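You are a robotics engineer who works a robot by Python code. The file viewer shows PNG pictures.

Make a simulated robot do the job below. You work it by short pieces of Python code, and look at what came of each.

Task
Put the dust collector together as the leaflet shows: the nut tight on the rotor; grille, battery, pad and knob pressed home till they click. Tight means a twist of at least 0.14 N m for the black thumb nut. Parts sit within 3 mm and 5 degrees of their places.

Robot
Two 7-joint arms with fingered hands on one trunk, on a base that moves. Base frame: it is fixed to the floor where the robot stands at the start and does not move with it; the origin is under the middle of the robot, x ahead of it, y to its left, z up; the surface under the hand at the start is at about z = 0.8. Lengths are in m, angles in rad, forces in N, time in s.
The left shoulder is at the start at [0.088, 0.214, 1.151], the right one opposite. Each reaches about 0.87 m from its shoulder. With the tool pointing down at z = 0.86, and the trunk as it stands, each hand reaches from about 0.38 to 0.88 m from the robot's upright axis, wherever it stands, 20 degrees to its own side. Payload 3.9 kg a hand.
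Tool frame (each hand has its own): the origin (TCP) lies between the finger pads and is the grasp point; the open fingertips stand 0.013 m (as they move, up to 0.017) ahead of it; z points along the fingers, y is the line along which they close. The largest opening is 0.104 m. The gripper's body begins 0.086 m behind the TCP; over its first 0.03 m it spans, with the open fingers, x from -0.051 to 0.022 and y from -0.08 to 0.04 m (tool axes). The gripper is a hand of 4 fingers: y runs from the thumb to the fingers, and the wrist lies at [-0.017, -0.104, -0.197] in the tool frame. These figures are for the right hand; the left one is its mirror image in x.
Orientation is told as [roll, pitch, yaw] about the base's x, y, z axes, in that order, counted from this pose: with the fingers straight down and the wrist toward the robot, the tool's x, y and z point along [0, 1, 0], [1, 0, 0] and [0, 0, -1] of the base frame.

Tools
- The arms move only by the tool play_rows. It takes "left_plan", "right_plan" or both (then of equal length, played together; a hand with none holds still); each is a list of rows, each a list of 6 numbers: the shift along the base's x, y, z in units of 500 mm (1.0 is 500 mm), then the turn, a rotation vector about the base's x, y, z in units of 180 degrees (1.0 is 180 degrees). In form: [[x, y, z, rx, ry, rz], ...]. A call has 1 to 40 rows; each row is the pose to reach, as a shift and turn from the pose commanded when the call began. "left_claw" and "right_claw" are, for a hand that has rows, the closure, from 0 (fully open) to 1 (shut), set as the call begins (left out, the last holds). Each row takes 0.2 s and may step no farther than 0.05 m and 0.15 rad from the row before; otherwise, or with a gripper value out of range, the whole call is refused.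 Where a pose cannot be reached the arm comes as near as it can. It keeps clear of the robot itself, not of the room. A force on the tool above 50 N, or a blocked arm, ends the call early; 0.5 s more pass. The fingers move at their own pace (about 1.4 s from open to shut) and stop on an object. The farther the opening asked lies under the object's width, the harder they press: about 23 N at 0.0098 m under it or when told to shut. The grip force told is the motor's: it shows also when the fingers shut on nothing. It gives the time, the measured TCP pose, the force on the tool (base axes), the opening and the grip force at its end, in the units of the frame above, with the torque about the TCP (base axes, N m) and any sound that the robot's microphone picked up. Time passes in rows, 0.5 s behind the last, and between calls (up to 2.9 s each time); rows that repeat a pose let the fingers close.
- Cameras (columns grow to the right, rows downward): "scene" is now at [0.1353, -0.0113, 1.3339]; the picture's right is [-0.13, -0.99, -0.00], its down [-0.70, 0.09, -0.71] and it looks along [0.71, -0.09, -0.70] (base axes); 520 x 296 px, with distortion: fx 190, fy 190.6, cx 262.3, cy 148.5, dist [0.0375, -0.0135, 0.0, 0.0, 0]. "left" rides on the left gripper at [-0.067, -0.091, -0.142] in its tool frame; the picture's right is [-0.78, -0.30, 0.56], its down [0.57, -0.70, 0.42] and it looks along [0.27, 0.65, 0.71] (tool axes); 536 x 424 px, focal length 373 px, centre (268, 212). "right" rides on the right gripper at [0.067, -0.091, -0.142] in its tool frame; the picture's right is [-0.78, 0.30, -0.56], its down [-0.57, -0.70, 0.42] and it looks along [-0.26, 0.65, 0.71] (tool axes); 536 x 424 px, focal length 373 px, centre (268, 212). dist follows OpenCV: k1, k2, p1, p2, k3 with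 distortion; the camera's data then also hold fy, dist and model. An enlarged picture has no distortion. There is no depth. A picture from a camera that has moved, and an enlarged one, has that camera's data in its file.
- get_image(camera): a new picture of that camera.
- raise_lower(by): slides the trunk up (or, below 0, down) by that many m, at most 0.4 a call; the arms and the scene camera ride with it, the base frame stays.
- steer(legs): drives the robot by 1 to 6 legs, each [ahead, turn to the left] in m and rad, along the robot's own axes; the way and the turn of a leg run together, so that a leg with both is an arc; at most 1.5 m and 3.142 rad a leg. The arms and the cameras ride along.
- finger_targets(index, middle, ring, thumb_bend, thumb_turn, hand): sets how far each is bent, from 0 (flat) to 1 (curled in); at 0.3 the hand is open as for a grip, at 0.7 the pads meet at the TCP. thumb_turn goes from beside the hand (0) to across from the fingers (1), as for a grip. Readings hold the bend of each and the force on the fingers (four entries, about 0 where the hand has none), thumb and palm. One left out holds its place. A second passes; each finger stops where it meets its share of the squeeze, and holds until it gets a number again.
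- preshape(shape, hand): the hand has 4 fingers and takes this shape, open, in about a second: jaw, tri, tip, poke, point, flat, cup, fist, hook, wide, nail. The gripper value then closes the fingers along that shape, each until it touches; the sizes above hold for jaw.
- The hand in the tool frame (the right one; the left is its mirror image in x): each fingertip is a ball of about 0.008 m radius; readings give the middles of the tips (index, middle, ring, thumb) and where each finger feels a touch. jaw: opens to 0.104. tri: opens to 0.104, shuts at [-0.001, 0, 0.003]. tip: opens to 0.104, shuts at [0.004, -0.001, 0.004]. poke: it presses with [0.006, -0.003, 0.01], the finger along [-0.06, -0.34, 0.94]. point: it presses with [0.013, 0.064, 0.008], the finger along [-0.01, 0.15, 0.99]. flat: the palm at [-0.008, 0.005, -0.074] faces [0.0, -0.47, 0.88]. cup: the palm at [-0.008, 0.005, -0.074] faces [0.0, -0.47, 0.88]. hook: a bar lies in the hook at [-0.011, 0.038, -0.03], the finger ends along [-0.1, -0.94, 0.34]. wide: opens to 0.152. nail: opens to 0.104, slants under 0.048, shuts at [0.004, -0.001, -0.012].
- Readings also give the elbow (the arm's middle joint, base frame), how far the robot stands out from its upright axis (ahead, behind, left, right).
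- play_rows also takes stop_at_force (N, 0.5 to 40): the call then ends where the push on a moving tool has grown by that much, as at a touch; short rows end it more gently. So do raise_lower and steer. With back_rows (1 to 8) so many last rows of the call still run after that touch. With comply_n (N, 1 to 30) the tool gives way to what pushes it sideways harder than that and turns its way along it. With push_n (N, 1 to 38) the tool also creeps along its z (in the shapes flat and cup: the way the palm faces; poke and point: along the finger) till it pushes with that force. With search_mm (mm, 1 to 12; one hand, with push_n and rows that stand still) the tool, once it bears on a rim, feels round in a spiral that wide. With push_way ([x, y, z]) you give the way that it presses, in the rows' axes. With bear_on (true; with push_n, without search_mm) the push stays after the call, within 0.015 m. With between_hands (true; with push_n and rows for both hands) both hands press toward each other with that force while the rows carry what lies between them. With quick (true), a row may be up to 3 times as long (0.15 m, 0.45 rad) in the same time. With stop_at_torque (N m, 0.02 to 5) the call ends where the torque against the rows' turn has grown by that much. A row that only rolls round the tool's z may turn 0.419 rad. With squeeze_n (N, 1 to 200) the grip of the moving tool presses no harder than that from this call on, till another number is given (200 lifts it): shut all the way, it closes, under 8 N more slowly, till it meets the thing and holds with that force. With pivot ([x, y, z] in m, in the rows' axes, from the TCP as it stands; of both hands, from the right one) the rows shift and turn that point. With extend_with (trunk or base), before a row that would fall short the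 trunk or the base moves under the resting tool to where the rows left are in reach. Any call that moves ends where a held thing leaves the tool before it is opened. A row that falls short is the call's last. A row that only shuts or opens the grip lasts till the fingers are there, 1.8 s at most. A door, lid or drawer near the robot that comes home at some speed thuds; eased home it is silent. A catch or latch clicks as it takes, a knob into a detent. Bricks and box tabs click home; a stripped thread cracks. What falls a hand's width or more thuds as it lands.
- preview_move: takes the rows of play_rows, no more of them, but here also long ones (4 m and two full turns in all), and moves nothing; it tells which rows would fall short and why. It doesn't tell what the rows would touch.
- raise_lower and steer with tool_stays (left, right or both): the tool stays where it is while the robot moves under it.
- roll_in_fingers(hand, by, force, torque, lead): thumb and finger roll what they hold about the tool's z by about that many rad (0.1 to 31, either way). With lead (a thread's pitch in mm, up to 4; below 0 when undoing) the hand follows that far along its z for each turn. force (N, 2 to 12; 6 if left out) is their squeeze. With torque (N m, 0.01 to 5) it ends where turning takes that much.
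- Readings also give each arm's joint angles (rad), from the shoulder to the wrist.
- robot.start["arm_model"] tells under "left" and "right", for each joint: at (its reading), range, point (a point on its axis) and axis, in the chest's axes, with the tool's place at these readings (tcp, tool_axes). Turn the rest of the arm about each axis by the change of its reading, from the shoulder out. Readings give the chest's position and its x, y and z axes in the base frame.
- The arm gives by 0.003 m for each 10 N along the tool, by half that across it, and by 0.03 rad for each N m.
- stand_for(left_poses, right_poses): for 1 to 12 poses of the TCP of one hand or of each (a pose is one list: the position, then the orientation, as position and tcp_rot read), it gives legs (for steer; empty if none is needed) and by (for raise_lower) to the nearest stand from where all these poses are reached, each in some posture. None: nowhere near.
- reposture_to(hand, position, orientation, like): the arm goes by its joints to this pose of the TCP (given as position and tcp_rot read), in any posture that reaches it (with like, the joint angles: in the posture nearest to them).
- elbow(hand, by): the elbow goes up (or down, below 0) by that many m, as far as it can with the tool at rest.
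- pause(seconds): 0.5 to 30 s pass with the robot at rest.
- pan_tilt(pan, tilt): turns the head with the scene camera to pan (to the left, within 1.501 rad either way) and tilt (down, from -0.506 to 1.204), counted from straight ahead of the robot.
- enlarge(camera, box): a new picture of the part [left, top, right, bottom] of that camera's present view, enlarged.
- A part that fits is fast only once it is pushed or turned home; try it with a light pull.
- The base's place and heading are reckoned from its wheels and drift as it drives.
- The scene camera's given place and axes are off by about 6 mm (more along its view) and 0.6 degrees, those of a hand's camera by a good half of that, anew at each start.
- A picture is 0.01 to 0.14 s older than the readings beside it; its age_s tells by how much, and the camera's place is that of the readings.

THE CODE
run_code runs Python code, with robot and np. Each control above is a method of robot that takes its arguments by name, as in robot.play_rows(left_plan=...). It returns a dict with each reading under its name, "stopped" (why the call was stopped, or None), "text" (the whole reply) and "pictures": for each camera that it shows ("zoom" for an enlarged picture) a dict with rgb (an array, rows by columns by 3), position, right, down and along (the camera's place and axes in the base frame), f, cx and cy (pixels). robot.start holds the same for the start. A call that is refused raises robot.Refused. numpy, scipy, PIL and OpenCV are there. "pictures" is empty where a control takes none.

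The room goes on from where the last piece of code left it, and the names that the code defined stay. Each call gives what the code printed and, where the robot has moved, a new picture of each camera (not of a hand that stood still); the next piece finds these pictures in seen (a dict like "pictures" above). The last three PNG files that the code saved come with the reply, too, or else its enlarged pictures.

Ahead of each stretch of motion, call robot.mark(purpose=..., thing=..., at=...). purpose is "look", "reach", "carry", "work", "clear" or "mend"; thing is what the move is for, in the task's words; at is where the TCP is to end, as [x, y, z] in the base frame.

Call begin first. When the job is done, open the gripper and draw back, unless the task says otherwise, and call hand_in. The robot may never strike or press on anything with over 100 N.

Request:
begin()

```text
The code runs in /workdir/runs/start0.
time_s: 0.0
left_position: [0.5866, -0.0698, 1.1656]
left_tcp_rot: [-0.001, 0.0, 0.001]
left_ft_force: [0.0, 0.1, -0.2]
left_moment: [0.01, 0.02, 0.0]
left_finger_gap: 0.1036
left_gripper_force: 0.0
left_shape: jaw
left_bend: [0.3, 0.3, 0.3, 0.3, 0.98]
left_finger forces: [0.0, 0.1, 0.1, 0.0, 0.1, 0.1]
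left_fingertips: [[-0.0123, 0.059, 0.0031], [0.0112, 0.0598, 0.0041], [0.0348, 0.0607, -0.0001], [0.0001, -0.0593, 0.0011]]
left_joint angles: [2.037, 0.674, -1.356, 1.227, -1.634, 1.463, -2.136]
left_elbow: [0.3358, 0.2508, 1.3013]
right_position: [0.3934, -0.4615, 1.1007]
right_tcp_rot: [0.0, 0.0, 0.001]
right_ft_force: [0.4, -0.2, -0.9]
right_moment: [0.01, 0.0, -0.02]
right_finger_gap: 0.1037
right_gripper_force: 0.1
right_shape: jaw
right_bend: [0.3, 0.3, 0.3, 0.3, 0.98]
right_finger forces: [0.0, 0.0, 0.1, 0.1, 0.0, 0.0]
right_fingertips: [[0.012, 0.0585, 0.0025], [-0.0119, 0.0598, 0.0037], [-0.0354, 0.0592, -0.0001], [-0.0004, -0.0597, 0.0008]]
right_joint angles: [-0.054, 1.117, 0.88, 2.253, 1.388, -1.88, 0.318]
right_elbow: [0.0796, -0.4931, 1.0157]
trunk travel left (down, up): [-0.575, 0.365]
robot x, y, heading: [-0.0004, -0.0018, -0.002]
stands out: [0.664, 0.235, 0.319, 0.563]
chest position: [0.0006, 0.0007, 1.1224]
chest axes: [[1.0, 0.0, -0.0002], [0.0, 1.0, 0.0002], [0.0002, -0.0002, 1.0]]
head pan, tilt: [-0.129, 0.778]
at 0 s; pictures: scene, right, left
```

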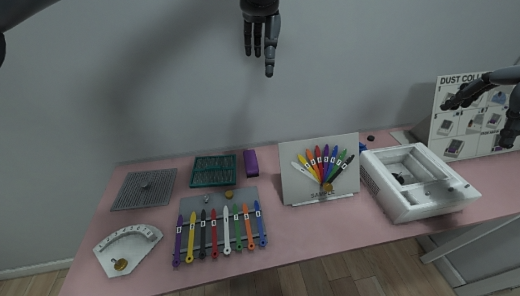

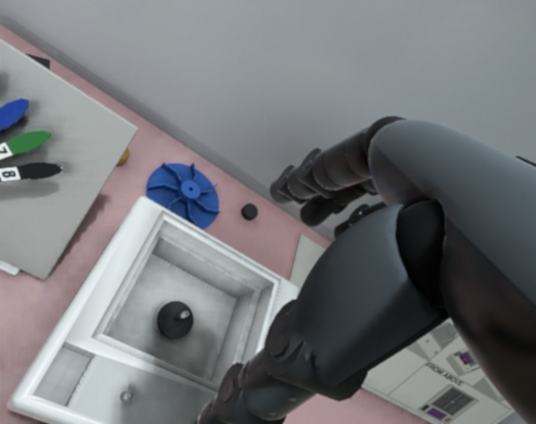

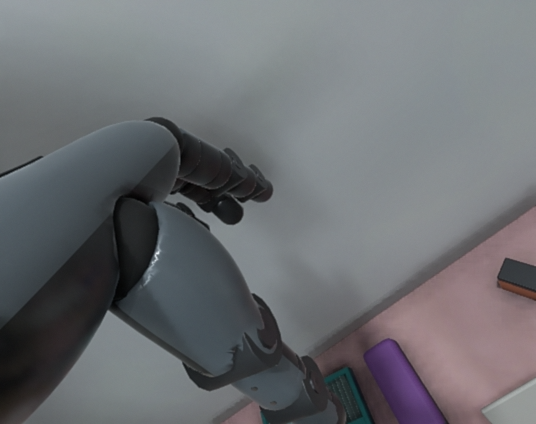

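```python
import numpy as np, cv2
from PIL import Image
print(robot.start.keys())
print(robot.start["arm_model"])
for k,v in robot.start["pictures"].items():
    print(k,{a:b for a,b in v.items() if a!='rgb'})
r=robot.enlarge(camera="scene",box=[410,60,520,170]);Image.fromarray(r['pictures']['zoom']['rgb']).save('a.png');print(r['text'])
r=robot.enlarge(camera="scene",box=[345,120,495,230]);Image.fromarray(r['pictures']['zoom']['rgb']).save('b.png')
r=robot.enlarge(camera="scene",box=[100,135,280,235]);Image.fromarray(r['pictures']['zoom']['rgb']).save('c.png')
```

```text
dict_keys(['stopped', 'text', 'time_s', 'left_position', 'left_tcp_rot', 'left_ft_force', 'left_moment', 'left_finger_gap', 'left_gripper_force', 'left_shape', 'left_bend', 'left_finger forces', 'left_fingertips', 'left_joint angles', 'left_elbow', 'right_position', 'right_tcp_rot', 'right_ft_force', 'right_moment', 'right_finger_gap', 'right_gripper_force', 'right_shape', 'right_bend', 'right_finger forces', 'right_fingertips', 'right_joint angles', 'right_elbow', 'trunk travel left (down, up)', 'robot x, y, heading', 'stands out', 'chest position', 'chest axes', 'head pan, tilt', 'pictures', 'arm_model'])
{'left': {'at': [2.03697, 0.67422, -1.35612, 1.22714, -1.63328, 1.46241, -2.13558], 'range': [[-1.15192, 2.96706], [-0.40143, 2.56563], [-2.56563, 2.56563], [0.03491, 2.51327], [-2.86234, 2.86234], [-2.00713, 2.00713], [-3.00197, 3.00197]], 'point': [[0.0698, 0.1537, 0.0001], [0.0882, 0.2144, 0.0285], [0.1603, 0.234, 0.0725], [0.3352, 0.2508, 0.1773], [0.4098, 0.1753, 0.2164], [0.482, -0.0523, 0.2392], [0.515, -0.0522, 0.1953]], 'axis': [[0.0, -0.9554, -0.2954], [-0.4495, -0.2639, 0.8534], [-0.8314, -0.2258, -0.5078], [0.5088, 0.0581, -0.8589], [-0.4904, 0.8396, -0.2337], [0.6744, 0.5355, 0.5084],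 [-0.6017, -0.0004, 0.7987]], 'slides': [False, False, False, False, False, False, False], 'tcp': [0.5864, -0.069, 0.0427], 'tool_axes': [[-0.0005, 1.0, 0.0001], [1.0, 0.0005, -0.0001], [-0.0001, 0.0001, -1.0]]}, 'right': {'at': [-0.05341, 1.11753, 0.88, 2.25357, 1.38684, -1.87989, 0.31748], 'range': [[-1.15192, 2.96706], [-0.40143, 2.56563], [-2.56563, 2.56563], [0.03491, 2.51327], [-2.86234, 2.86234], [-2.00713, 2.00713], [-3.00197, 3.00197]], 'point': [[0.0698, -0.1534, 0.0001], [0.0687, -0.2229, 0.0001], [0.0656, -0.3008, -0.0378], [0.078, -0.4931, -0.1065], [0.1486, -0.488, -0.0183], [0.289, -0.4776, 0.1758], [0.3221, -0.4776, 0.1319]], 'axis': [[0.0, -0.9553, 0.2957], [-0.9986, 0.0158, 0.0508], [-0.0364, -0.8988, -0.4368], [-0.745, -0.267, 0.6113], [0.5397, 0.2973, 0.7876], [0.2492, -0.9501, 0.1879], [0.6019, -0.0001, -0.7986]], 'slides': [False, False, False, False, False, False, False], 'tcp': [0.3935, -0.4608, -0.0208], 'tool_axes': [[0.0001, 1.0, 0.0], [1.0, -0.0001, 0.0001], [0.0001, 0.0, -1.0]]}}
scene {'position': array([ 0.1353, -0.0113,  1.3339]), 'right': array([-1.285e-01, -9.917e-01, -1.000e-04]), 'down': array([-0.6959,  0.0903, -0.7125]), 'along': array([ 0.7066, -0.0915, -0.7017]), 'f': 190.0, 'cx': 262.3, 'cy': 148.5, 'fy': 190.6, 'dist': array([ 0.0375, -0.0135,  0.    ,  0.    ,  0.    ]), 'model': 'radial', 'age_s': 0.044}
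right {'position': array([ 0.3035, -0.3945,  1.2444]), 'right': array([ 0.2967, -0.776 ,  0.5566]), 'down': array([-0.7012, -0.5727, -0.4247]), 'along': array([ 0.6482, -0.2644, -0.714 ]), 'f': 373.0, 'cx': 268.0, 'cy': 212.0, 'age_s': 0.026}
left {'position': array([ 0.4965, -0.1368,  1.3062]), 'right': array([-0.2966, -0.776 , -0.5568]), 'down': array([-0.7028,  0.5721, -0.4229]), 'along': array([ 0.6467,  0.2658, -0.715 ]), 'f': 373.0, 'cx': 268.0, 'cy': 212.0, 'age_s': 0.015}
2.75 times; it has an f, cx and cy of its own
at 0 s; pictures: a.png, b.png, c.png
```

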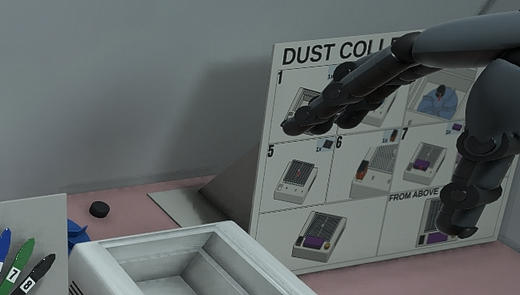

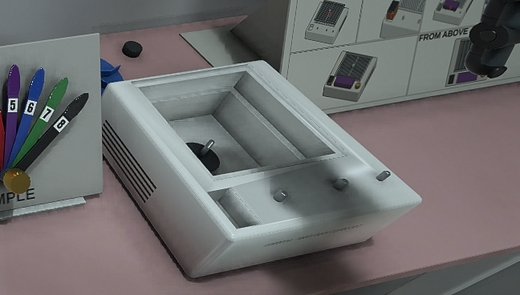

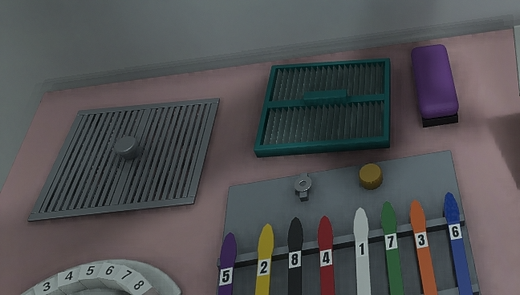

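```python
from scipy.spatial.transform import Rotation as Rot
def save(p,name,scale=1):
    im=Image.fromarray(p['rgb'] if isinstance(p,dict) else p)
    if scale!=1: im=im.resize((int(im.width*scale),int(im.height*scale)),Image.LANCZOS)
    im.save(name)
def zoom(cam,box,name=None,scale=1):
    r=robot.enlarge(camera=cam,box=list(box)); p=r['pictures']['zoom']
    if name: save(p,name,scale)
    return p
def ray(p,u,v):
    x=(u-p['cx'])/p['f']; y=(v-p['cy'])/p.get('fy',p['f'])
    if 'dist' in p and np.any(np.array(p['dist'])!=0):
        K=np.array([[p['f'],0,p['cx']],[0,p.get('fy',p['f']),p['cy']],[0,0,1]])
        x,y=cv2.undistortPoints(np.array([[[u,v]]],float),K,np.array(p['dist'],float))[0,0]
    d=np.array(p['along'])+x*np.array(p['right'])+y*np.array(p['down'])
    return np.array(p['position']),d/np.linalg.norm(d)
def onz(p,u,v,z):
    o,d=ray(p,u,v); return o+d*(z-o[2])/d[2]
def proj(p,X):
    X=np.array(X,float)-np.array(p['position'])
    z=X@np.array(p['along']); x=X@np.array(p['right'])/z; y=X@np.array(p['down'])/z
    if 'dist' in p:
        k=p['dist']; r2=x*x+y*y; s=1+k[0]*r2+k[1]*r2*r2; x=x*s;y=y*s
    return np.array([p['cx']+p['f']*x,p['cy']+p.get('fy',p['f'])*y]).T
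def tri(*obs):
    A=np.zeros((3,3));b=np.zeros(3);rs=[]
    for p,u,v in obs:
        o,d=ray(p,u,v);M=np.eye(3)-np.outer(d,d);A+=M;b+=M@o;rs.append((o,M))
    X=np.linalg.solve(A,b)
    return X,[round(float(np.linalg.norm(M@(X-o))),4) for o,M in rs]
S0=robot.start['pictures']
Z0={}
for n,b in dict(house=[350,130,490,230],nut=[340,120,400,160],filt=[180,140,270,195],grille=[100,160,190,215]).items():
    Z0[n]=zoom('scene',b)
ZR0={n:zoom('right',b) for n,b in dict(rot=[110,130,290,260],house=[0,180,310,424]).items()}
ZL0={n:zoom('left',b) for n,b in dict(bat=[436,230,536,330],pad=[300,310,480,424]).items()}
save(ZR0['rot'],'a.png');save(ZR0['house'],'b.png');save(ZL0['bat'],'c.png')
robot.mark(purpose="look",thing="leaflet",at=[0.39,-0.46,1.10])
r=robot.pan_tilt(pan=-0.75,tilt=0.65)
print(r['text'])
```

```text
time_s: 1.4
left_position: [0.5865, -0.0698, 1.1656]
left_tcp_rot: [-0.001, 0.0, 0.001]
left_ft_force: [0.6, -0.1, 0.4]
left_moment: [-0.02, 0.01, 0.0]
left_finger_gap: 0.1036
left_gripper_force: 0.1
left_shape: jaw
left_bend: [0.3, 0.3, 0.3, 0.3, 0.98]
left_finger forces: [0.0, 0.1, 0.0, 0.0, 0.1, 0.1]
left_fingertips: [[-0.0123, 0.059, 0.0031], [0.0112, 0.0598, 0.0041], [0.0348, 0.0607, -0.0001], [0.0001, -0.0593, 0.0011]]
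left_joint angles: [2.037, 0.674, -1.356, 1.227, -1.634, 1.463, -2.136]
left_elbow: [0.3358, 0.2508, 1.3013]
right_position: [0.3934, -0.4615, 1.1007]
right_tcp_rot: [0.0, 0.0, 0.001]
right_ft_force: [0.4, 0.1, -0.3]
right_moment: [-0.01, -0.01, 0.01]
right_finger_gap: 0.1037
right_gripper_force: 0.1
right_shape: jaw
right_bend: [0.3, 0.3, 0.3, 0.3, 0.98]
right_finger forces: [0.0, 0.1, 0.0, 0.0, 0.0, 0.1]
right_fingertips: [[0.012, 0.0585, 0.0025], [-0.0119, 0.0598, 0.0037], [-0.0354, 0.0592, -0.0001], [-0.0004, -0.0597, 0.0008]]
right_joint angles: [-0.054, 1.117, 0.88, 2.253, 1.388, -1.88, 0.318]
right_elbow: [0.0796, -0.4931, 1.0157]
trunk travel left (down, up): [-0.575, 0.365]
robot x, y, heading: [-0.0004, -0.0018, -0.002]
stands out: [0.664, 0.235, 0.319, 0.563]
chest position: [0.0006, 0.0007, 1.1224]
chest axes: [[1.0, 0.0, -0.0001], [0.0, 1.0, 0.0002], [0.0001, -0.0002, 1.0]]
head pan, tilt: [-0.749, 0.648]
at 1 s; pictures: scene, a.png, b.png, c.png
```

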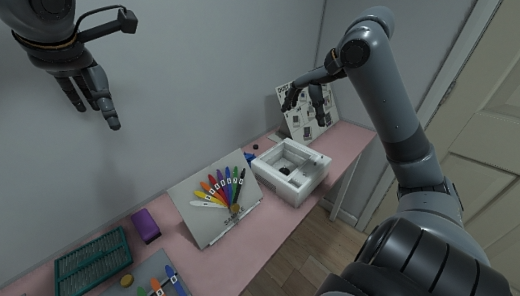

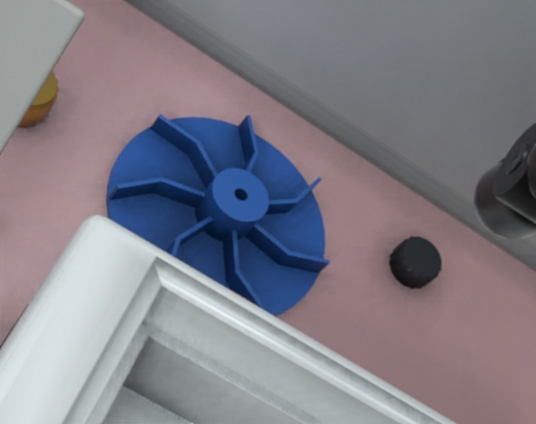

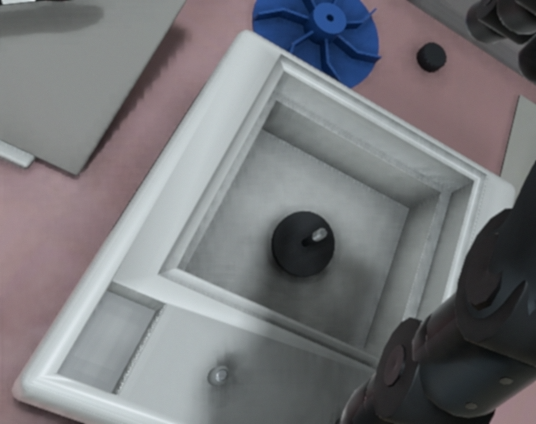

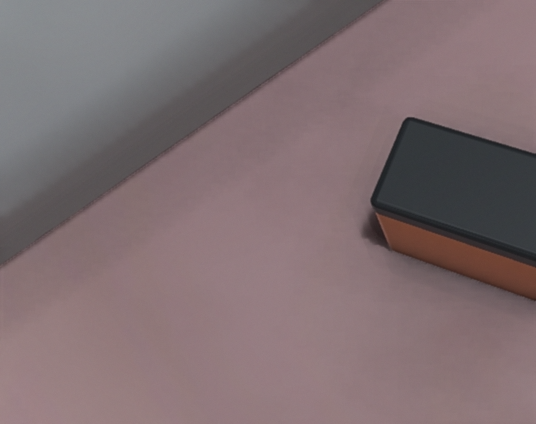

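```python
S1=seen['scene']
zoom('scene',[265,75,345,150],'a.png',2)
zoom('right',[356,304,536,424],'b.png',2)
Z1={'house':zoom('scene',[240,130,340,210],'c.png',2)}
```

```text
at 1 s; pictures: a.png, b.png, c.png
```

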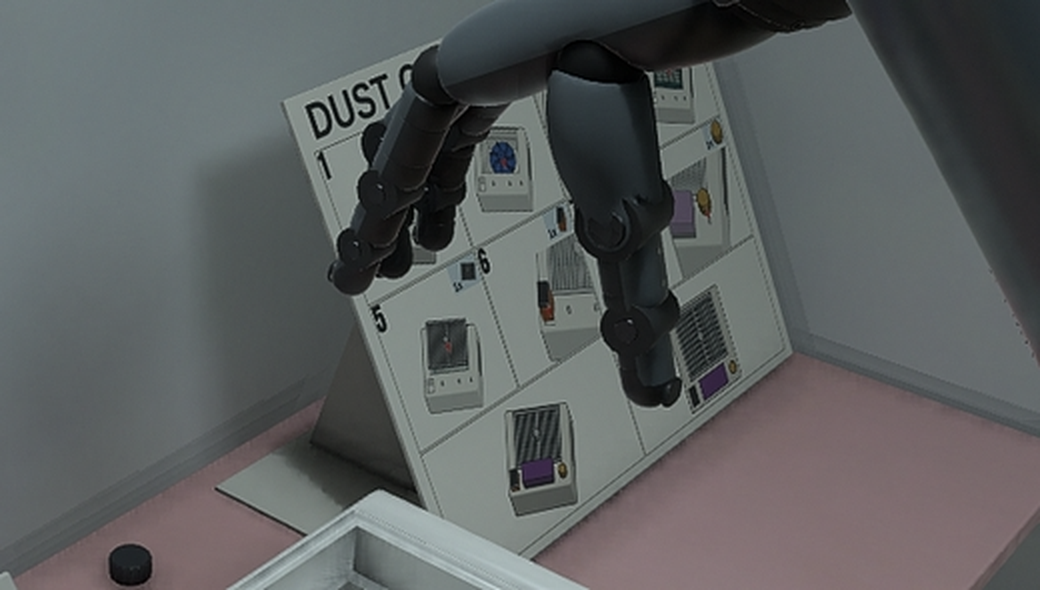

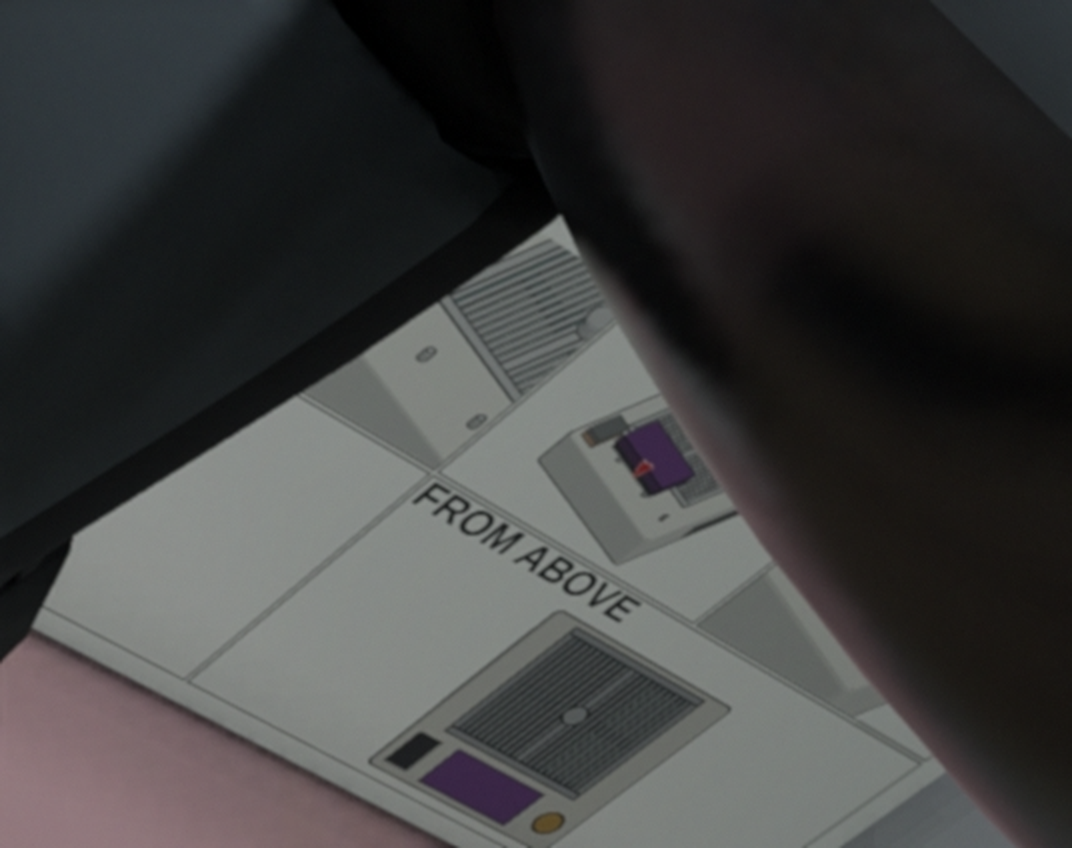

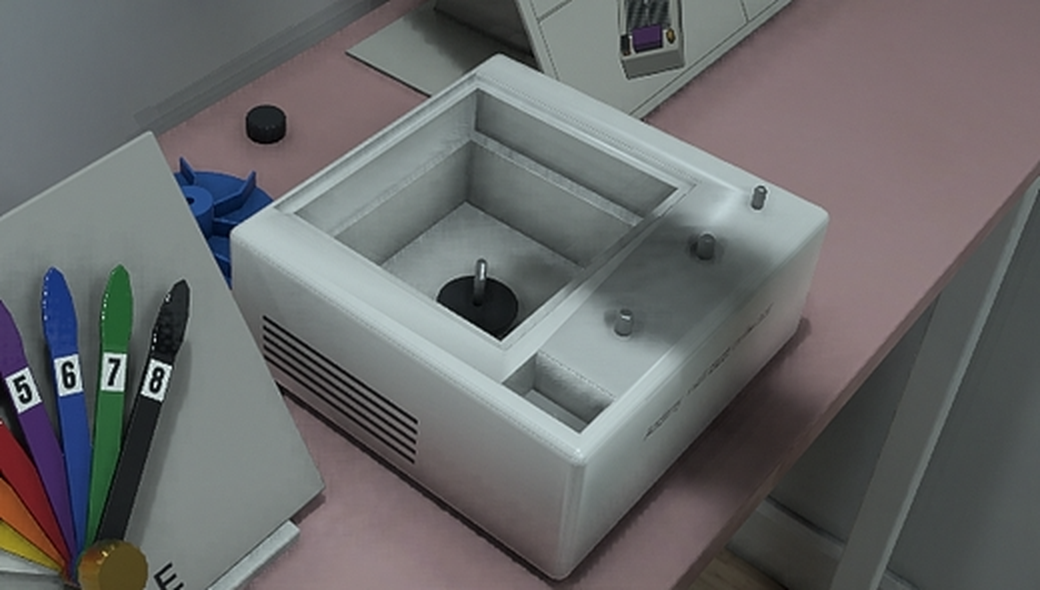

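```python
# nut: right zoom 'rot' (417,260) ; scene zoom Z1 (265/2,120/2)
print('nut',tri((ZR0['rot'],417,257),(Z1['house'],265/2,118/2)))
print('shaft top',tri((ZR0['house'],321,233),(Z1['house'],481/2,262/2)))
print('peg1',tri((ZR0['house'],218,376),(Z1['house'],625/2,312/2)))
print('house corner back left',tri((ZR0['house'],281,57),(Z1['house'],272/2,208/2)))
print('house corner back right',tri((ZR0['house'],484,176),(Z1['house'],477/2,85/2)))
print('house corner front left',tri((ZR0['house'],160,273),(Z1['house'],503/2,350/2)))
sc=S0['scene']
for n,(u,v) in dict(grille=(145,187),filt=(213,170),pad=(251,162),tabFL=(60,296),tabBL=(115,163),tabF=(260,272),tabFR=(440,232),sampL=(284,206),sampR=(359,191)).items():
    print(n,onz(sc,u,v,0.8))
print('rotor',onz(ZR0['rot'],240,194,0.83),onz(ZR0['rot'],215,215,0.805))
print('knob',onz(ZR0['rot'],30,95,0.81))
print('bat',onz(ZL0['bat'],390,160,0.84))
print(robot.stand_for(right_poses=[[0.56,-0.42,0.86,0,0,0]]))
```

```text
nut (array([ 0.66131934, -0.52208812,  0.82449103]), [0.0035, 0.0035])
shaft top (array([ 0.46368256, -0.49932039,  0.84736422]), [0.0031, 0.0031])
peg1 (array([ 0.35786681, -0.47117836,  0.90409644]), [0.0025, 0.0025])
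house corner back left (array([ 0.52824746, -0.41298609,  0.89392619]), [0.0021, 0.0021])
house corner back right (array([ 0.54323072, -0.57864548,  0.88408386]), [0.0055, 0.0055])
house corner front left (array([ 0.38753571, -0.42433673,  0.89116443]), [0.0028, 0.0028])
grille [0.54419703 0.32460372 0.8       ]
filt [0.58708895 0.10836644 0.8       ]
pad [ 0.60731792 -0.0298587   0.8       ]
tabFL [0.27086995 0.42232935 0.8       ]
tabBL [0.66748917 0.4632404  0.8       ]
tabF [ 0.25664187 -0.02140031  0.8       ]
tabFR [ 0.28996164 -0.51969733  0.8       ]
sampL [ 0.41675996 -0.11459954  0.8       ]
sampR [ 0.43874503 -0.36633112  0.8       ]
rotor [ 0.62847441 -0.42957385  0.83      ] [ 0.628848  -0.4272211  0.805    ]
knob [ 0.62098914 -0.32975009  0.81      ]
bat [ 0.64377131 -0.19250085  0.84      ]
{'stopped': None, 'text': 'legs: []\nby: 0.0', 'legs': [], 'by': 0.0, 'pictures': {}}
at 1 s; pictures: scene
```

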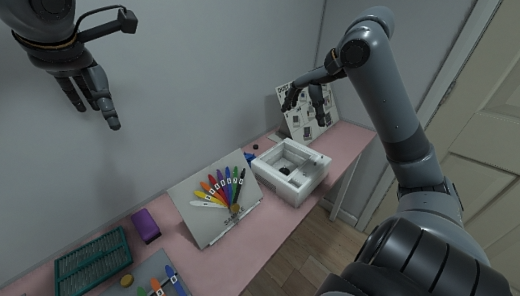

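```python
R0=S0['right']
for u,v in [(0,25),(150,125),(320,238)]: print('wall R',onz(R0,u,v,0.8))
L0=S0['left']
for u,v in [(536,207),(400,296),(315,352)]: print('wall L',onz(L0,u,v,0.8))
ZR0['rot2']=zoom('right',[135,155,231,231],'a.png',2)
ZR0['shaft']=zoom('right',[135,285,225,356],'b.png',2)
ZR0['nut']=zoom('right',[205,175,295,246],'c.png',2)
```

```text
wall R [ 0.69145675 -0.10829133  0.8       ]
wall R [ 0.70681228 -0.33007831  0.8       ]
wall R [ 0.73100349 -0.66974603  0.8       ]
wall L [ 0.69864132 -0.27342301  0.8       ]
wall L [ 0.68920703 -0.07648463  0.8       ]
wall L [0.68181098 0.06846521 0.8       ]
at 1 s; pictures: a.png, b.png, c.png
```

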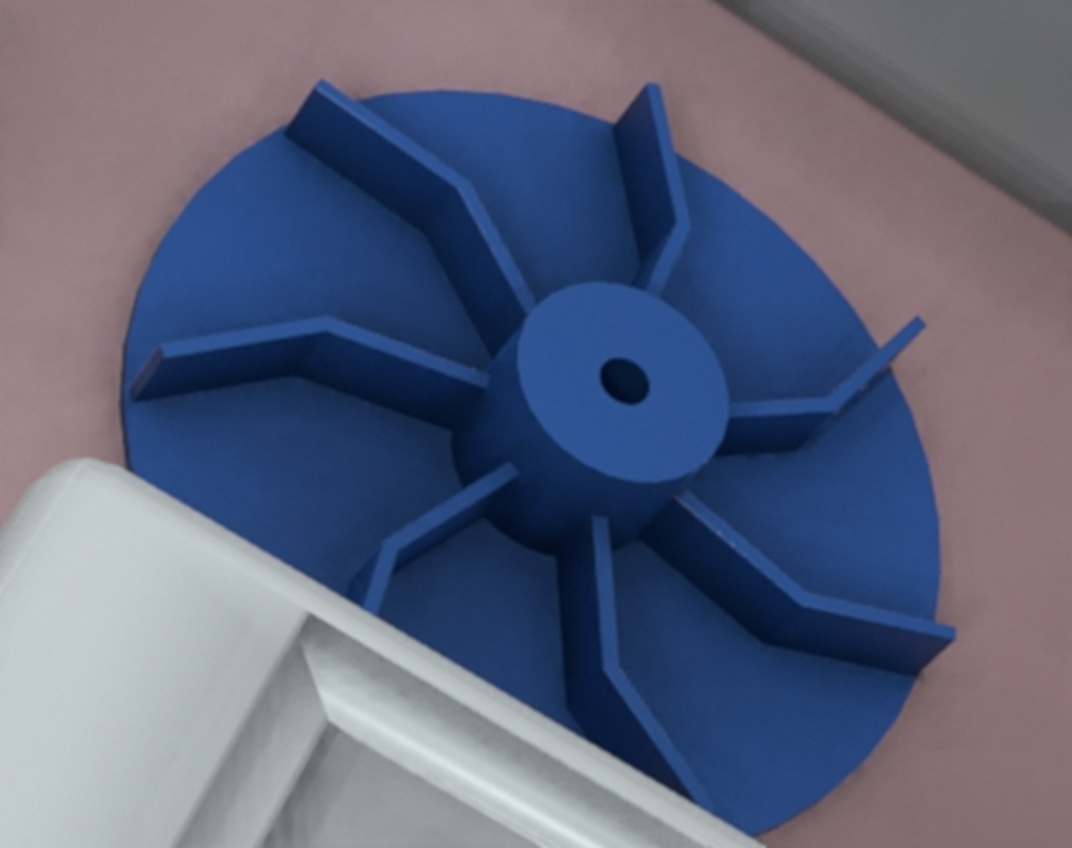

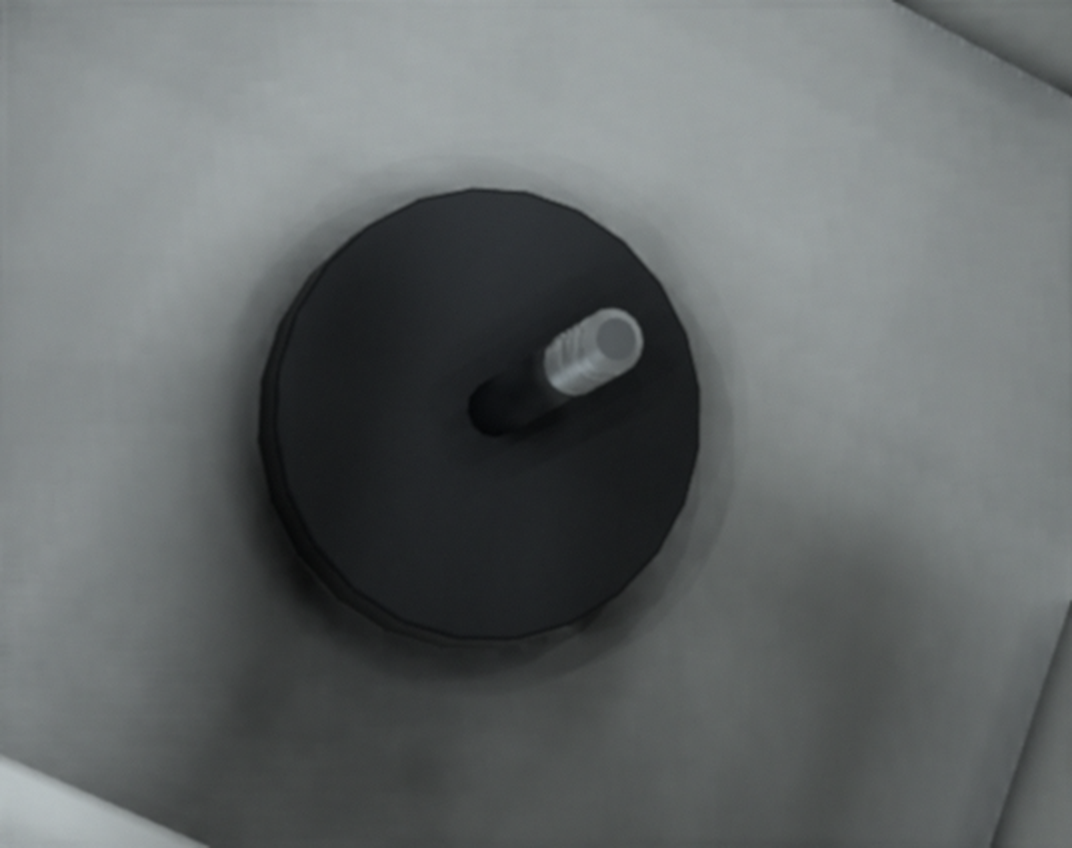

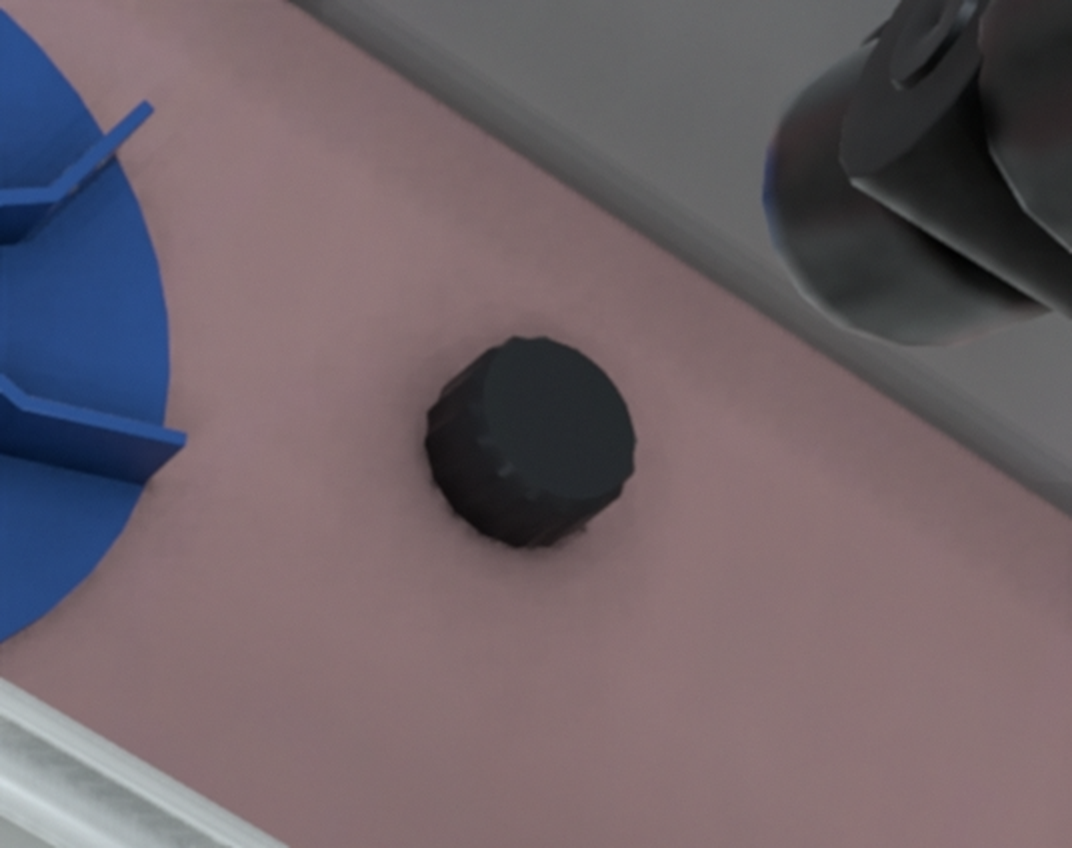

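```python
print('board TR',tri((S0['scene'],358.5,132.5),(R0,137,126)))
print('board BR',tri((S0['scene'],359.5,191),(R0,46,279)))
RB=np.array([[0,1,0],[1,0,0],[0,0,-1]],float).T
def Rof(rpy): return Rot.from_euler('xyz',rpy).as_matrix()@RB
def rpyof(R): return Rot.from_matrix(R@RB.T).as_euler('xyz')
ST={'last':r}
LOG=[]
def upd(r):
    if 'right_position' in r: ST['last']=r; LOG.append(r)
    return r
def pose(h='right'):
    r=ST['last']; return np.array(r[h+'_position']),Rof(r[h+'_tcp_rot'])
def brief(r,h='right'):
    ks=['position','tcp_rot','ft_force','moment','finger_gap','gripper_force','finger forces','joint angles','elbow']
    print('t',r['time_s'],'stopped:',r['stopped'])
    print('  '+'; '.join(f"{k} {np.round(r[h+'_'+k],4).tolist()}" for k in ks if h+'_'+k in r))
    for l in r['text'].split('\n'):
        if not l.startswith(('left_','right_','time_s','trunk travel','robot x','stands out','chest axes','head pan','at ')): print('  |',l)
def path(p0,Ra,wps,step=0.035,rstep=0.11,blend=0.03,ease=True,n=None):
    """wps: list of (pos,R). smooth rows relative to (p0,Ra)"""
    P=[np.array(p0,float)]+[np.array(w[0],float) for w in wps]; Rs=[Ra]+[w[1] for w in wps]
    rv=[Rot.from_matrix(R@Ra.T).as_rotvec() for R in Rs]
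    X=np.array([np.r_[p-P[0],v] for p,v in zip(P,rv)])
    seg=[max(np.linalg.norm(b[:3]-a[:3])/step,np.linalg.norm(b[3:]-a[3:])/rstep,1e-6) for a,b in zip(X[:-1],X[1:])]
    s=np.r_[0,np.cumsum(seg)];T=s[-1]
    f=lambda t:np.array([np.interp(t,s,X[:,i]) for i in range(6)])
    def g(t):
        w=min(blend/step,t,T-t)
        return np.mean([f(t+w*k) for k in np.linspace(-1,1,9)],0) if w>0 else f(t)
    if n is None: n=int(np.ceil(T))+(2 if ease and T>1.5 else 0)
    n=max(n,1)
    w=np.ones(n)
    if ease and n>=4: w[0]=w[-1]=0.35;w[1]=min(w[1],0.75);w[-2]=min(w[-2],0.7)
    ts=np.cumsum(w)/w.sum()*T
    rows=np.array([g(t) for t in ts]); rows[-1]=X[-1]
    rows[:,:3]/=0.5; rows[:,3:]/=np.pi
    return rows.tolist()
def go(wps,h='right',claw=None,step=0.035,rstep=0.11,blend=0.03,ease=True,n=None,preview=False,hold=0,**kw):
    p0,Ra=pose(h)
    wps=[(w[0],Rof(w[1]) if np.size(w[1])==3 else w[1]) for w in wps]
    rows=path(p0,Ra,wps,step,rstep,blend,ease,n); rows+= [rows[-1]]*hold
    a={h+'_plan':rows}
    if preview: return robot.preview_move(**a)['text']
    if claw is not None: a[h+'_claw']=claw
    r=upd(robot.play_rows(**a,**kw)); brief(r,h); return r
for yaw in [0,0.5,0.8,1.2,1.57]:
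    print(yaw,go([([0.58,-0.43,1.02],[0,0,yaw]),([0.63,-0.43,0.825],[0,0,yaw]),([0.67,-0.525,0.81],[0,0,yaw]),([0.46,-0.5,0.83],[0,0,yaw])],preview=True))
for yaw in [0,0.5,0.8,1.2]:
    print(yaw,robot.stand_for(right_poses=[[0.54,0.32,0.82,0,0,yaw],[0.46,-0.5,0.9,0,0,yaw]])['text'])
```

```text
board TR (array([ 0.53454567, -0.34860645,  0.97274548]), [0.0039, 0.0039])
board BR (array([ 0.43392324, -0.3589767 ,  0.81297448]), [0.0026, 0.0026])
0 every row is in reach
right fingertips at the last pose, as now bent (base frame): [[0.519, -0.488, 0.828], [0.52, -0.511, 0.827], [0.519, -0.535, 0.831], [0.4, -0.499, 0.83]]
0.5 every row is in reach
right fingertips at the last pose, as now bent (base frame): [[0.506, -0.461, 0.828], [0.518, -0.48, 0.827], [0.529, -0.502, 0.831], [0.408, -0.528, 0.83]]
0.8 right hand would fall short: row 18 (row 18: the arm is stretched; short by 0.01 m and 0.0 rad; another posture of the arm reaches the last pose; with extend_with the robot looks for a place from which the rows are in reach)
right fingertips at the last pose, as now bent (base frame): [[0.493, -0.449, 0.828], [0.51, -0.464, 0.827], [0.526, -0.482, 0.831], [0.418, -0.542, 0.83]]
1.2 right hand would fall short: row 19, 20, 21, 22 (row 19: the arm is stretched; short by 0.006 m and 0.0 rad; another posture of the arm reaches the last pose; with extend_with the robot looks for a place from which the rows are in reach)
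right fingertips at the last pose, as now bent (base frame): [[0.471, -0.44, 0.828], [0.492, -0.448, 0.827], [0.514, -0.457, 0.831], [0.438, -0.555, 0.83]]
1.57 right hand would fall short: row 22, 23, 24, 25, 26, 27 (row 22: the arm is stretched; short by 0.024 m and 0.0 rad; another posture of the arm reaches the last pose; with extend_with the robot looks for a place from which the rows are in reach)
right fingertips at the last pose, as now bent (base frame): [[0.448, -0.44, 0.828], [0.471, -0.44, 0.827], [0.495, -0.441, 0.831], [0.46, -0.56, 0.83]]
0 legs: [[0.0, 0.464], [0.1677, 0.0], [0.0, -0.464]]
by: 0.0
0.5 legs: [[0.0, 0.785], [0.1061, 0.0], [0.0, -0.785]]
by: 0.0
0.8 legs: [[0.0, 0.785], [0.1061, 0.0], [0.0, -0.785]]
by: 0.0
1.2 legs: [[0.0, 0.464], [0.1677, 0.0], [0.0, -0.464]]
by: 0.0
at 1 s; pictures: scene
```

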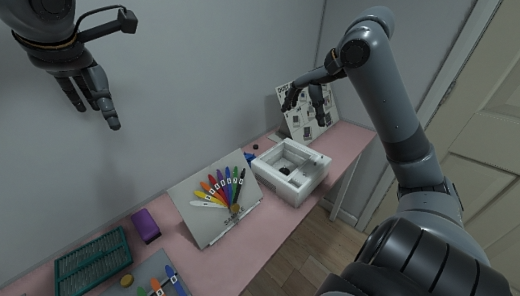

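```python
robot.mark(purpose="reach",thing="rotor",at=[0.63,-0.43,0.83])
r=upd(robot.preshape(shape="tri",hand="right")); print(r['right_fingertips'],r['right_bend'])
r=go([([0.475,-0.47,1.0],[0,0,0.5])],claw=0.52)
print(r['right_fingertips'],r['right_bend'])
```

```text
[[0.012, 0.0585, 0.0025], [-0.0119, 0.0598, 0.0037], [-0.0296, -0.0066, -0.0479], [-0.0004, -0.0597, 0.0008]] [0.3, 0.3, 0.92, 0.3, 0.98]
t 4.2 stopped: None
  position [0.4747, -0.4692, 0.9989]; tcp_rot [0.0, 0.001, 0.497]; ft_force [-0.2, 1.0, -1.5]; moment [0.01, 0.01, 0.03]; finger_gap 0.0501; gripper_force 0.0; finger forces [0.0, 0.1, 0.1, 0.0, 0.1, 0.0]; joint angles [-0.056, 1.18, 0.552, 1.95, 1.534, -1.534, -0.271]; elbow [0.0861, -0.4978, 1.0275]
  | right joints allow a turn about the tool's z of: [2.269, -1.571]
  | chest position: [0.0007, 0.0007, 1.1226]
[[0.0097, 0.0312, 0.0038], [-0.011, 0.0322, 0.0043], [-0.0298, -0.0077, -0.0538], [-0.0001, -0.0337, 0.0027]] [0.51, 0.51, 0.95, 0.51, 1.0]
at 4 s; pictures: scene, right
```

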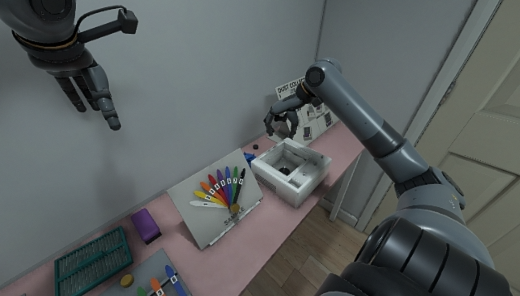

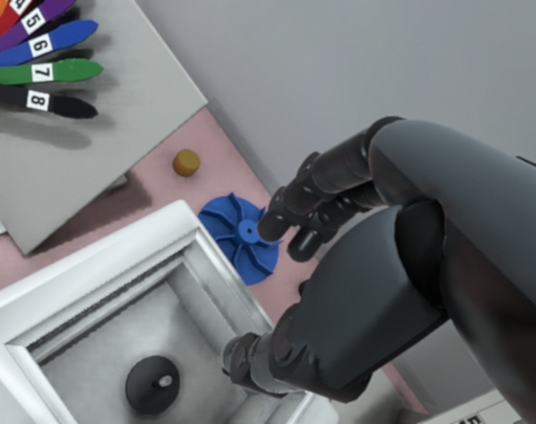

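```python
R1=seen['right'];print({a:b for a,b in R1.items() if a!='rgb'})
def zc(cam,u,v,name=None,k=6,scale=2):
    W,H=(520,296) if cam=='scene' else (536,424)
    w,h=W/k,H/k
    l=min(max(u-w/2,0),W-w);t=min(max(v-h/2,0),H-h)
    return zoom(cam,[int(round(l)),int(round(t)),int(round(l+w)),int(round(t+h))],name,scale)
ZR1={}
ZR1['rot']=zc('right',238,238,'a.png',k=4.5)
ZR1['shaft']=zc('right',155,385,'b.png')
ZR1['knob']=zc('right',190,170)
ZR1['house']=zoom('right',[0,190,300,424])
zoom('scene',[265,75,345,150],'c.png',2);
```

```text
{'position': array([ 0.3634, -0.4546,  1.1417]), 'right': array([ 0.632 , -0.5404,  0.5555]), 'down': array([-0.3434, -0.8379, -0.4244]), 'along': array([ 0.6947,  0.0774, -0.7151]), 'f': 373.0, 'cx': 268.0, 'cy': 212.0, 'age_s': 0.033}
at 4 s; pictures: a.png, b.png, c.png
```

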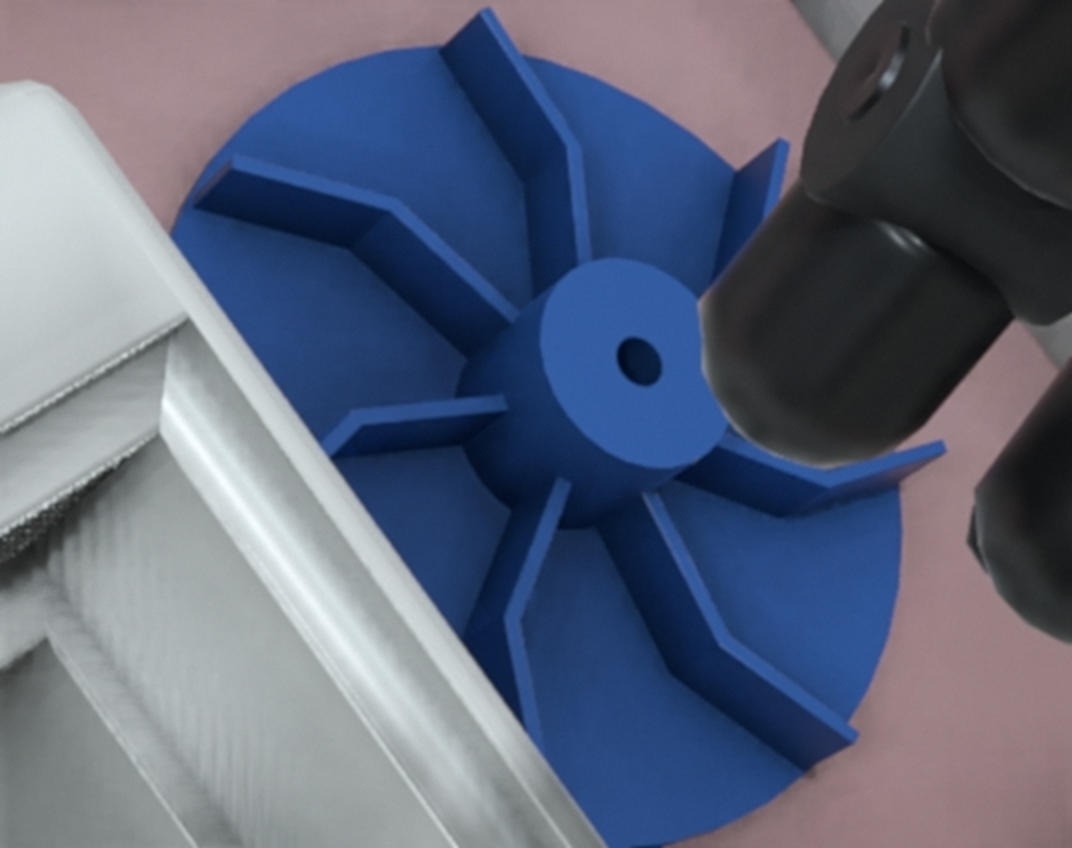

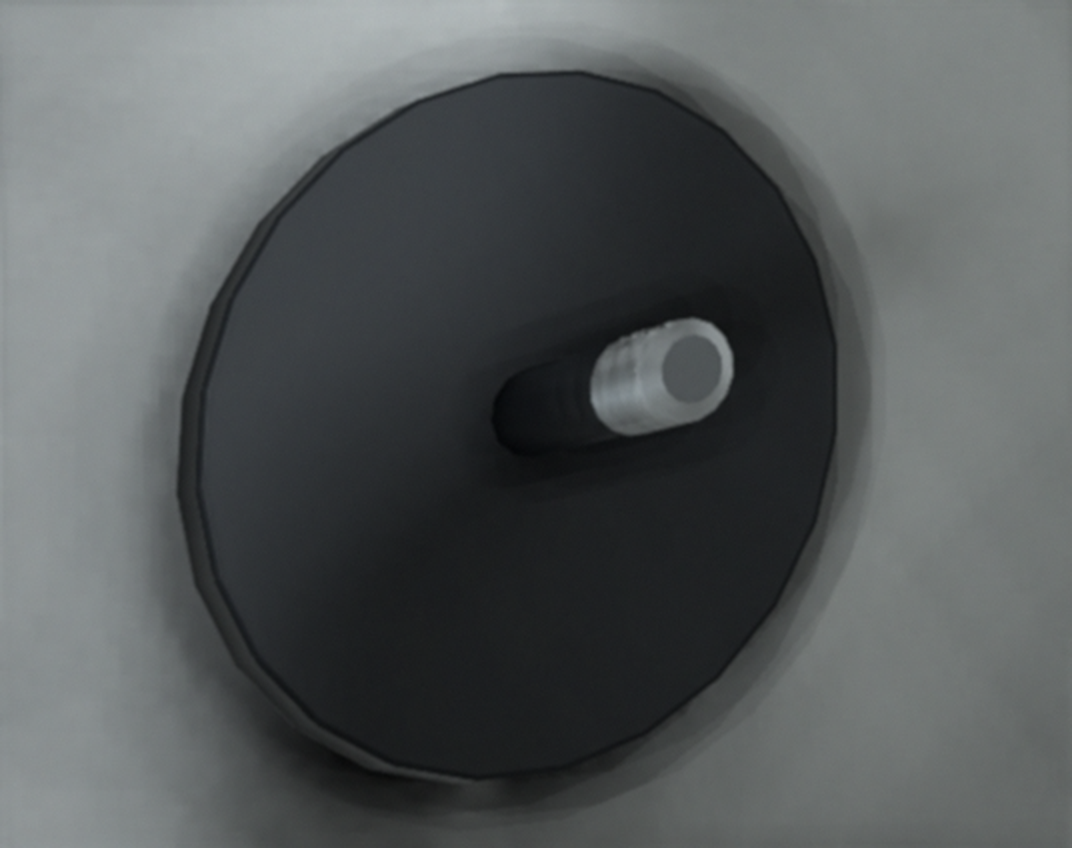

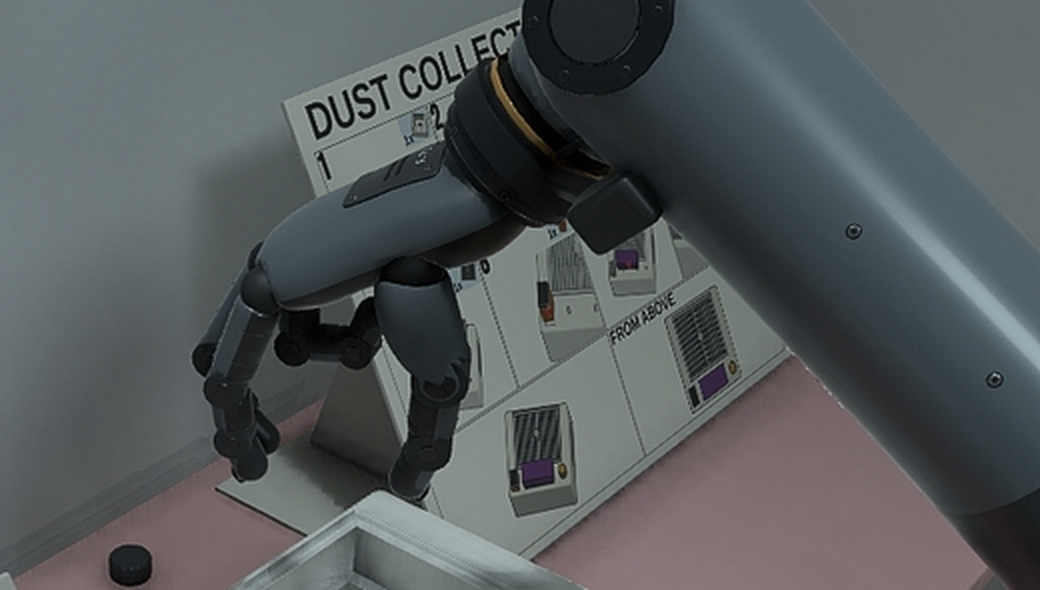

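```python
OBS={}  # name -> list of (cam,pic,u,v)
def ob(name,cam,p,u,v,s=2): OBS.setdefault(name,[]).append((cam,p,u/s,v/s))
for n,a,b in [('hub',(625,381),(639,361)),('A',(163,349),(236,160)),('B',(322,82),(487,10)),('C',(654,85),(784,141)),('D',(922,320),(943,446)),('E',(954,633),(855,736))]:
    ob(n,'right',ZR0['rot2'],*a);ob(n,'right',ZR1['rot'],*b)
ob('shaft','right',ZR0['shaft'],617,338);ob('shaft','right',ZR1['shaft'],692,368)
ob('shaft','scene',Z1['house'],481,262)
for n,o in OBS.items(): print(n,tri(*[x[1:] for x in o if x[0]=='right']))
print('board TR',tri((R0,137,126),(R1,207,103)),'BR',tri((R0,46,279),(R1,26,257)))
for rr,p in [(robot.start,R0),(r,R1)]:
    R=Rof(rr['right_tcp_rot']);print(R.T@(p['position']-np.array(rr['right_position'])),R.T@p['right'],R.T@p['down'],R.T@p['along'])
```

```text
hub (array([ 0.62635964, -0.42977008,  0.83171965]), [0.0007, 0.0007])
A (array([ 0.59918253, -0.38388254,  0.82067605]), [0.0005, 0.0005])
B (array([ 0.64594237, -0.37945165,  0.82065341]), [0.0007, 0.0007])
C (array([ 0.6777632 , -0.41277565,  0.82125953]), [0.0008, 0.0008])
D (array([ 0.67253277, -0.45899857,  0.82070967]), [0.0009, 0.0009])
E (array([ 0.63013897, -0.48266482,  0.82363536]), [0.0008, 0.0008])
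shaft (array([ 0.46273332, -0.49627544,  0.85914958]), [0.0002, 0.0002])
board TR (array([ 0.54897274, -0.34526063,  0.96034656]), [0.0012, 0.0012]) BR (array([ 0.43551858, -0.35854674,  0.81251631]), [0.0011, 0.0011])
[ 0.06708987 -0.08983296 -0.1437    ] [-0.77629631  0.29592385 -0.5566    ] [-0.57199851 -0.70177235  0.4247    ] [-0.26504807  0.64793528  0.714     ]
[ 0.06590044 -0.09101619 -0.14270906] [-0.77635241  0.29732536 -0.5557976 ] [-0.57279834 -0.70093252  0.42510114] [-0.26319055  0.6482714   0.71445209]
at 4 s; pictures: none, as the robot has not moved
```

```python
r=go([([0.615,-0.434,0.975],[0,0,0.5]),([0.624,-0.430,0.872],[0,0,0.5])],stop_at_force=None) if False else go([([0.615,-0.434,0.975],[0,0,0.5]),([0.624,-0.430,0.872],[0,0,0.5])])
R2=r['pictures']['right']
u,v=proj(R2,[0.626,-0.43,0.825]);print(u,v)
ZR2={'rot':zc('right',u,v,'a.png',k=2)}
zoom('scene',[265,75,345,150],'c.png',2);
```

```text
t 7.2 stopped: None
  position [0.624, -0.4311, 0.8751]; tcp_rot [0.001, 0.001, 0.504]; ft_force [-0.7, 0.6, 0.6]; moment [0.02, 0.02, 0.04]; finger_gap 0.05; gripper_force 0.0; finger forces [0.0, 0.1, 0.0, 0.1, 0.1, 0.1]; joint angles [0.438, 1.052, -0.143, 1.517, 1.311, -1.229, -0.358]; elbow [0.1957, -0.463, 1.01]
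  | right joints allow a turn about the tool's z of: [2.094, -1.047]
  | chest position: [0.0006, 0.0007, 1.1226]
Traceback (most recent call last):
  File "code10", line 3, in <module>
    R2=r['pictures']['right']
       ~~~~~~~~~~~~~^^^^^^^^^
KeyError: 'right'
at 7 s; pictures: scene, right
```

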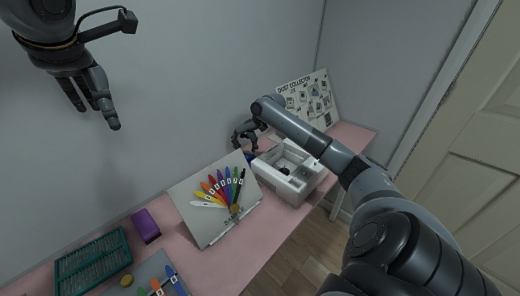

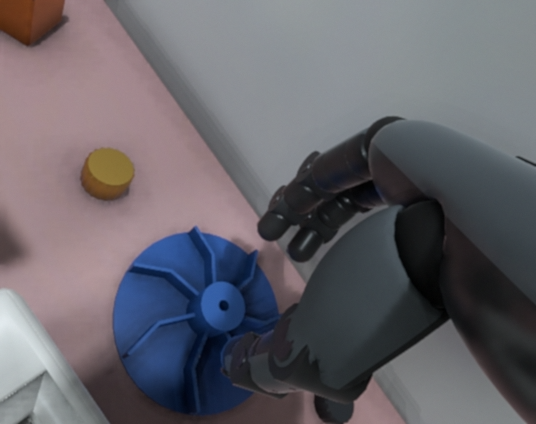

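```python
R2=seen['right']
ZR2={'rot':zc('right',210,310,'a.png',k=2.2)}
ZR2['knob']=zc('right',107,173)
LF1=zoom('scene',[268,66,350,113],'b.png',2.5)
LF2=zoom('scene',[268,100,350,147],'c.png',2.5)
```

```text
at 7 s; pictures: a.png, b.png, c.png
```

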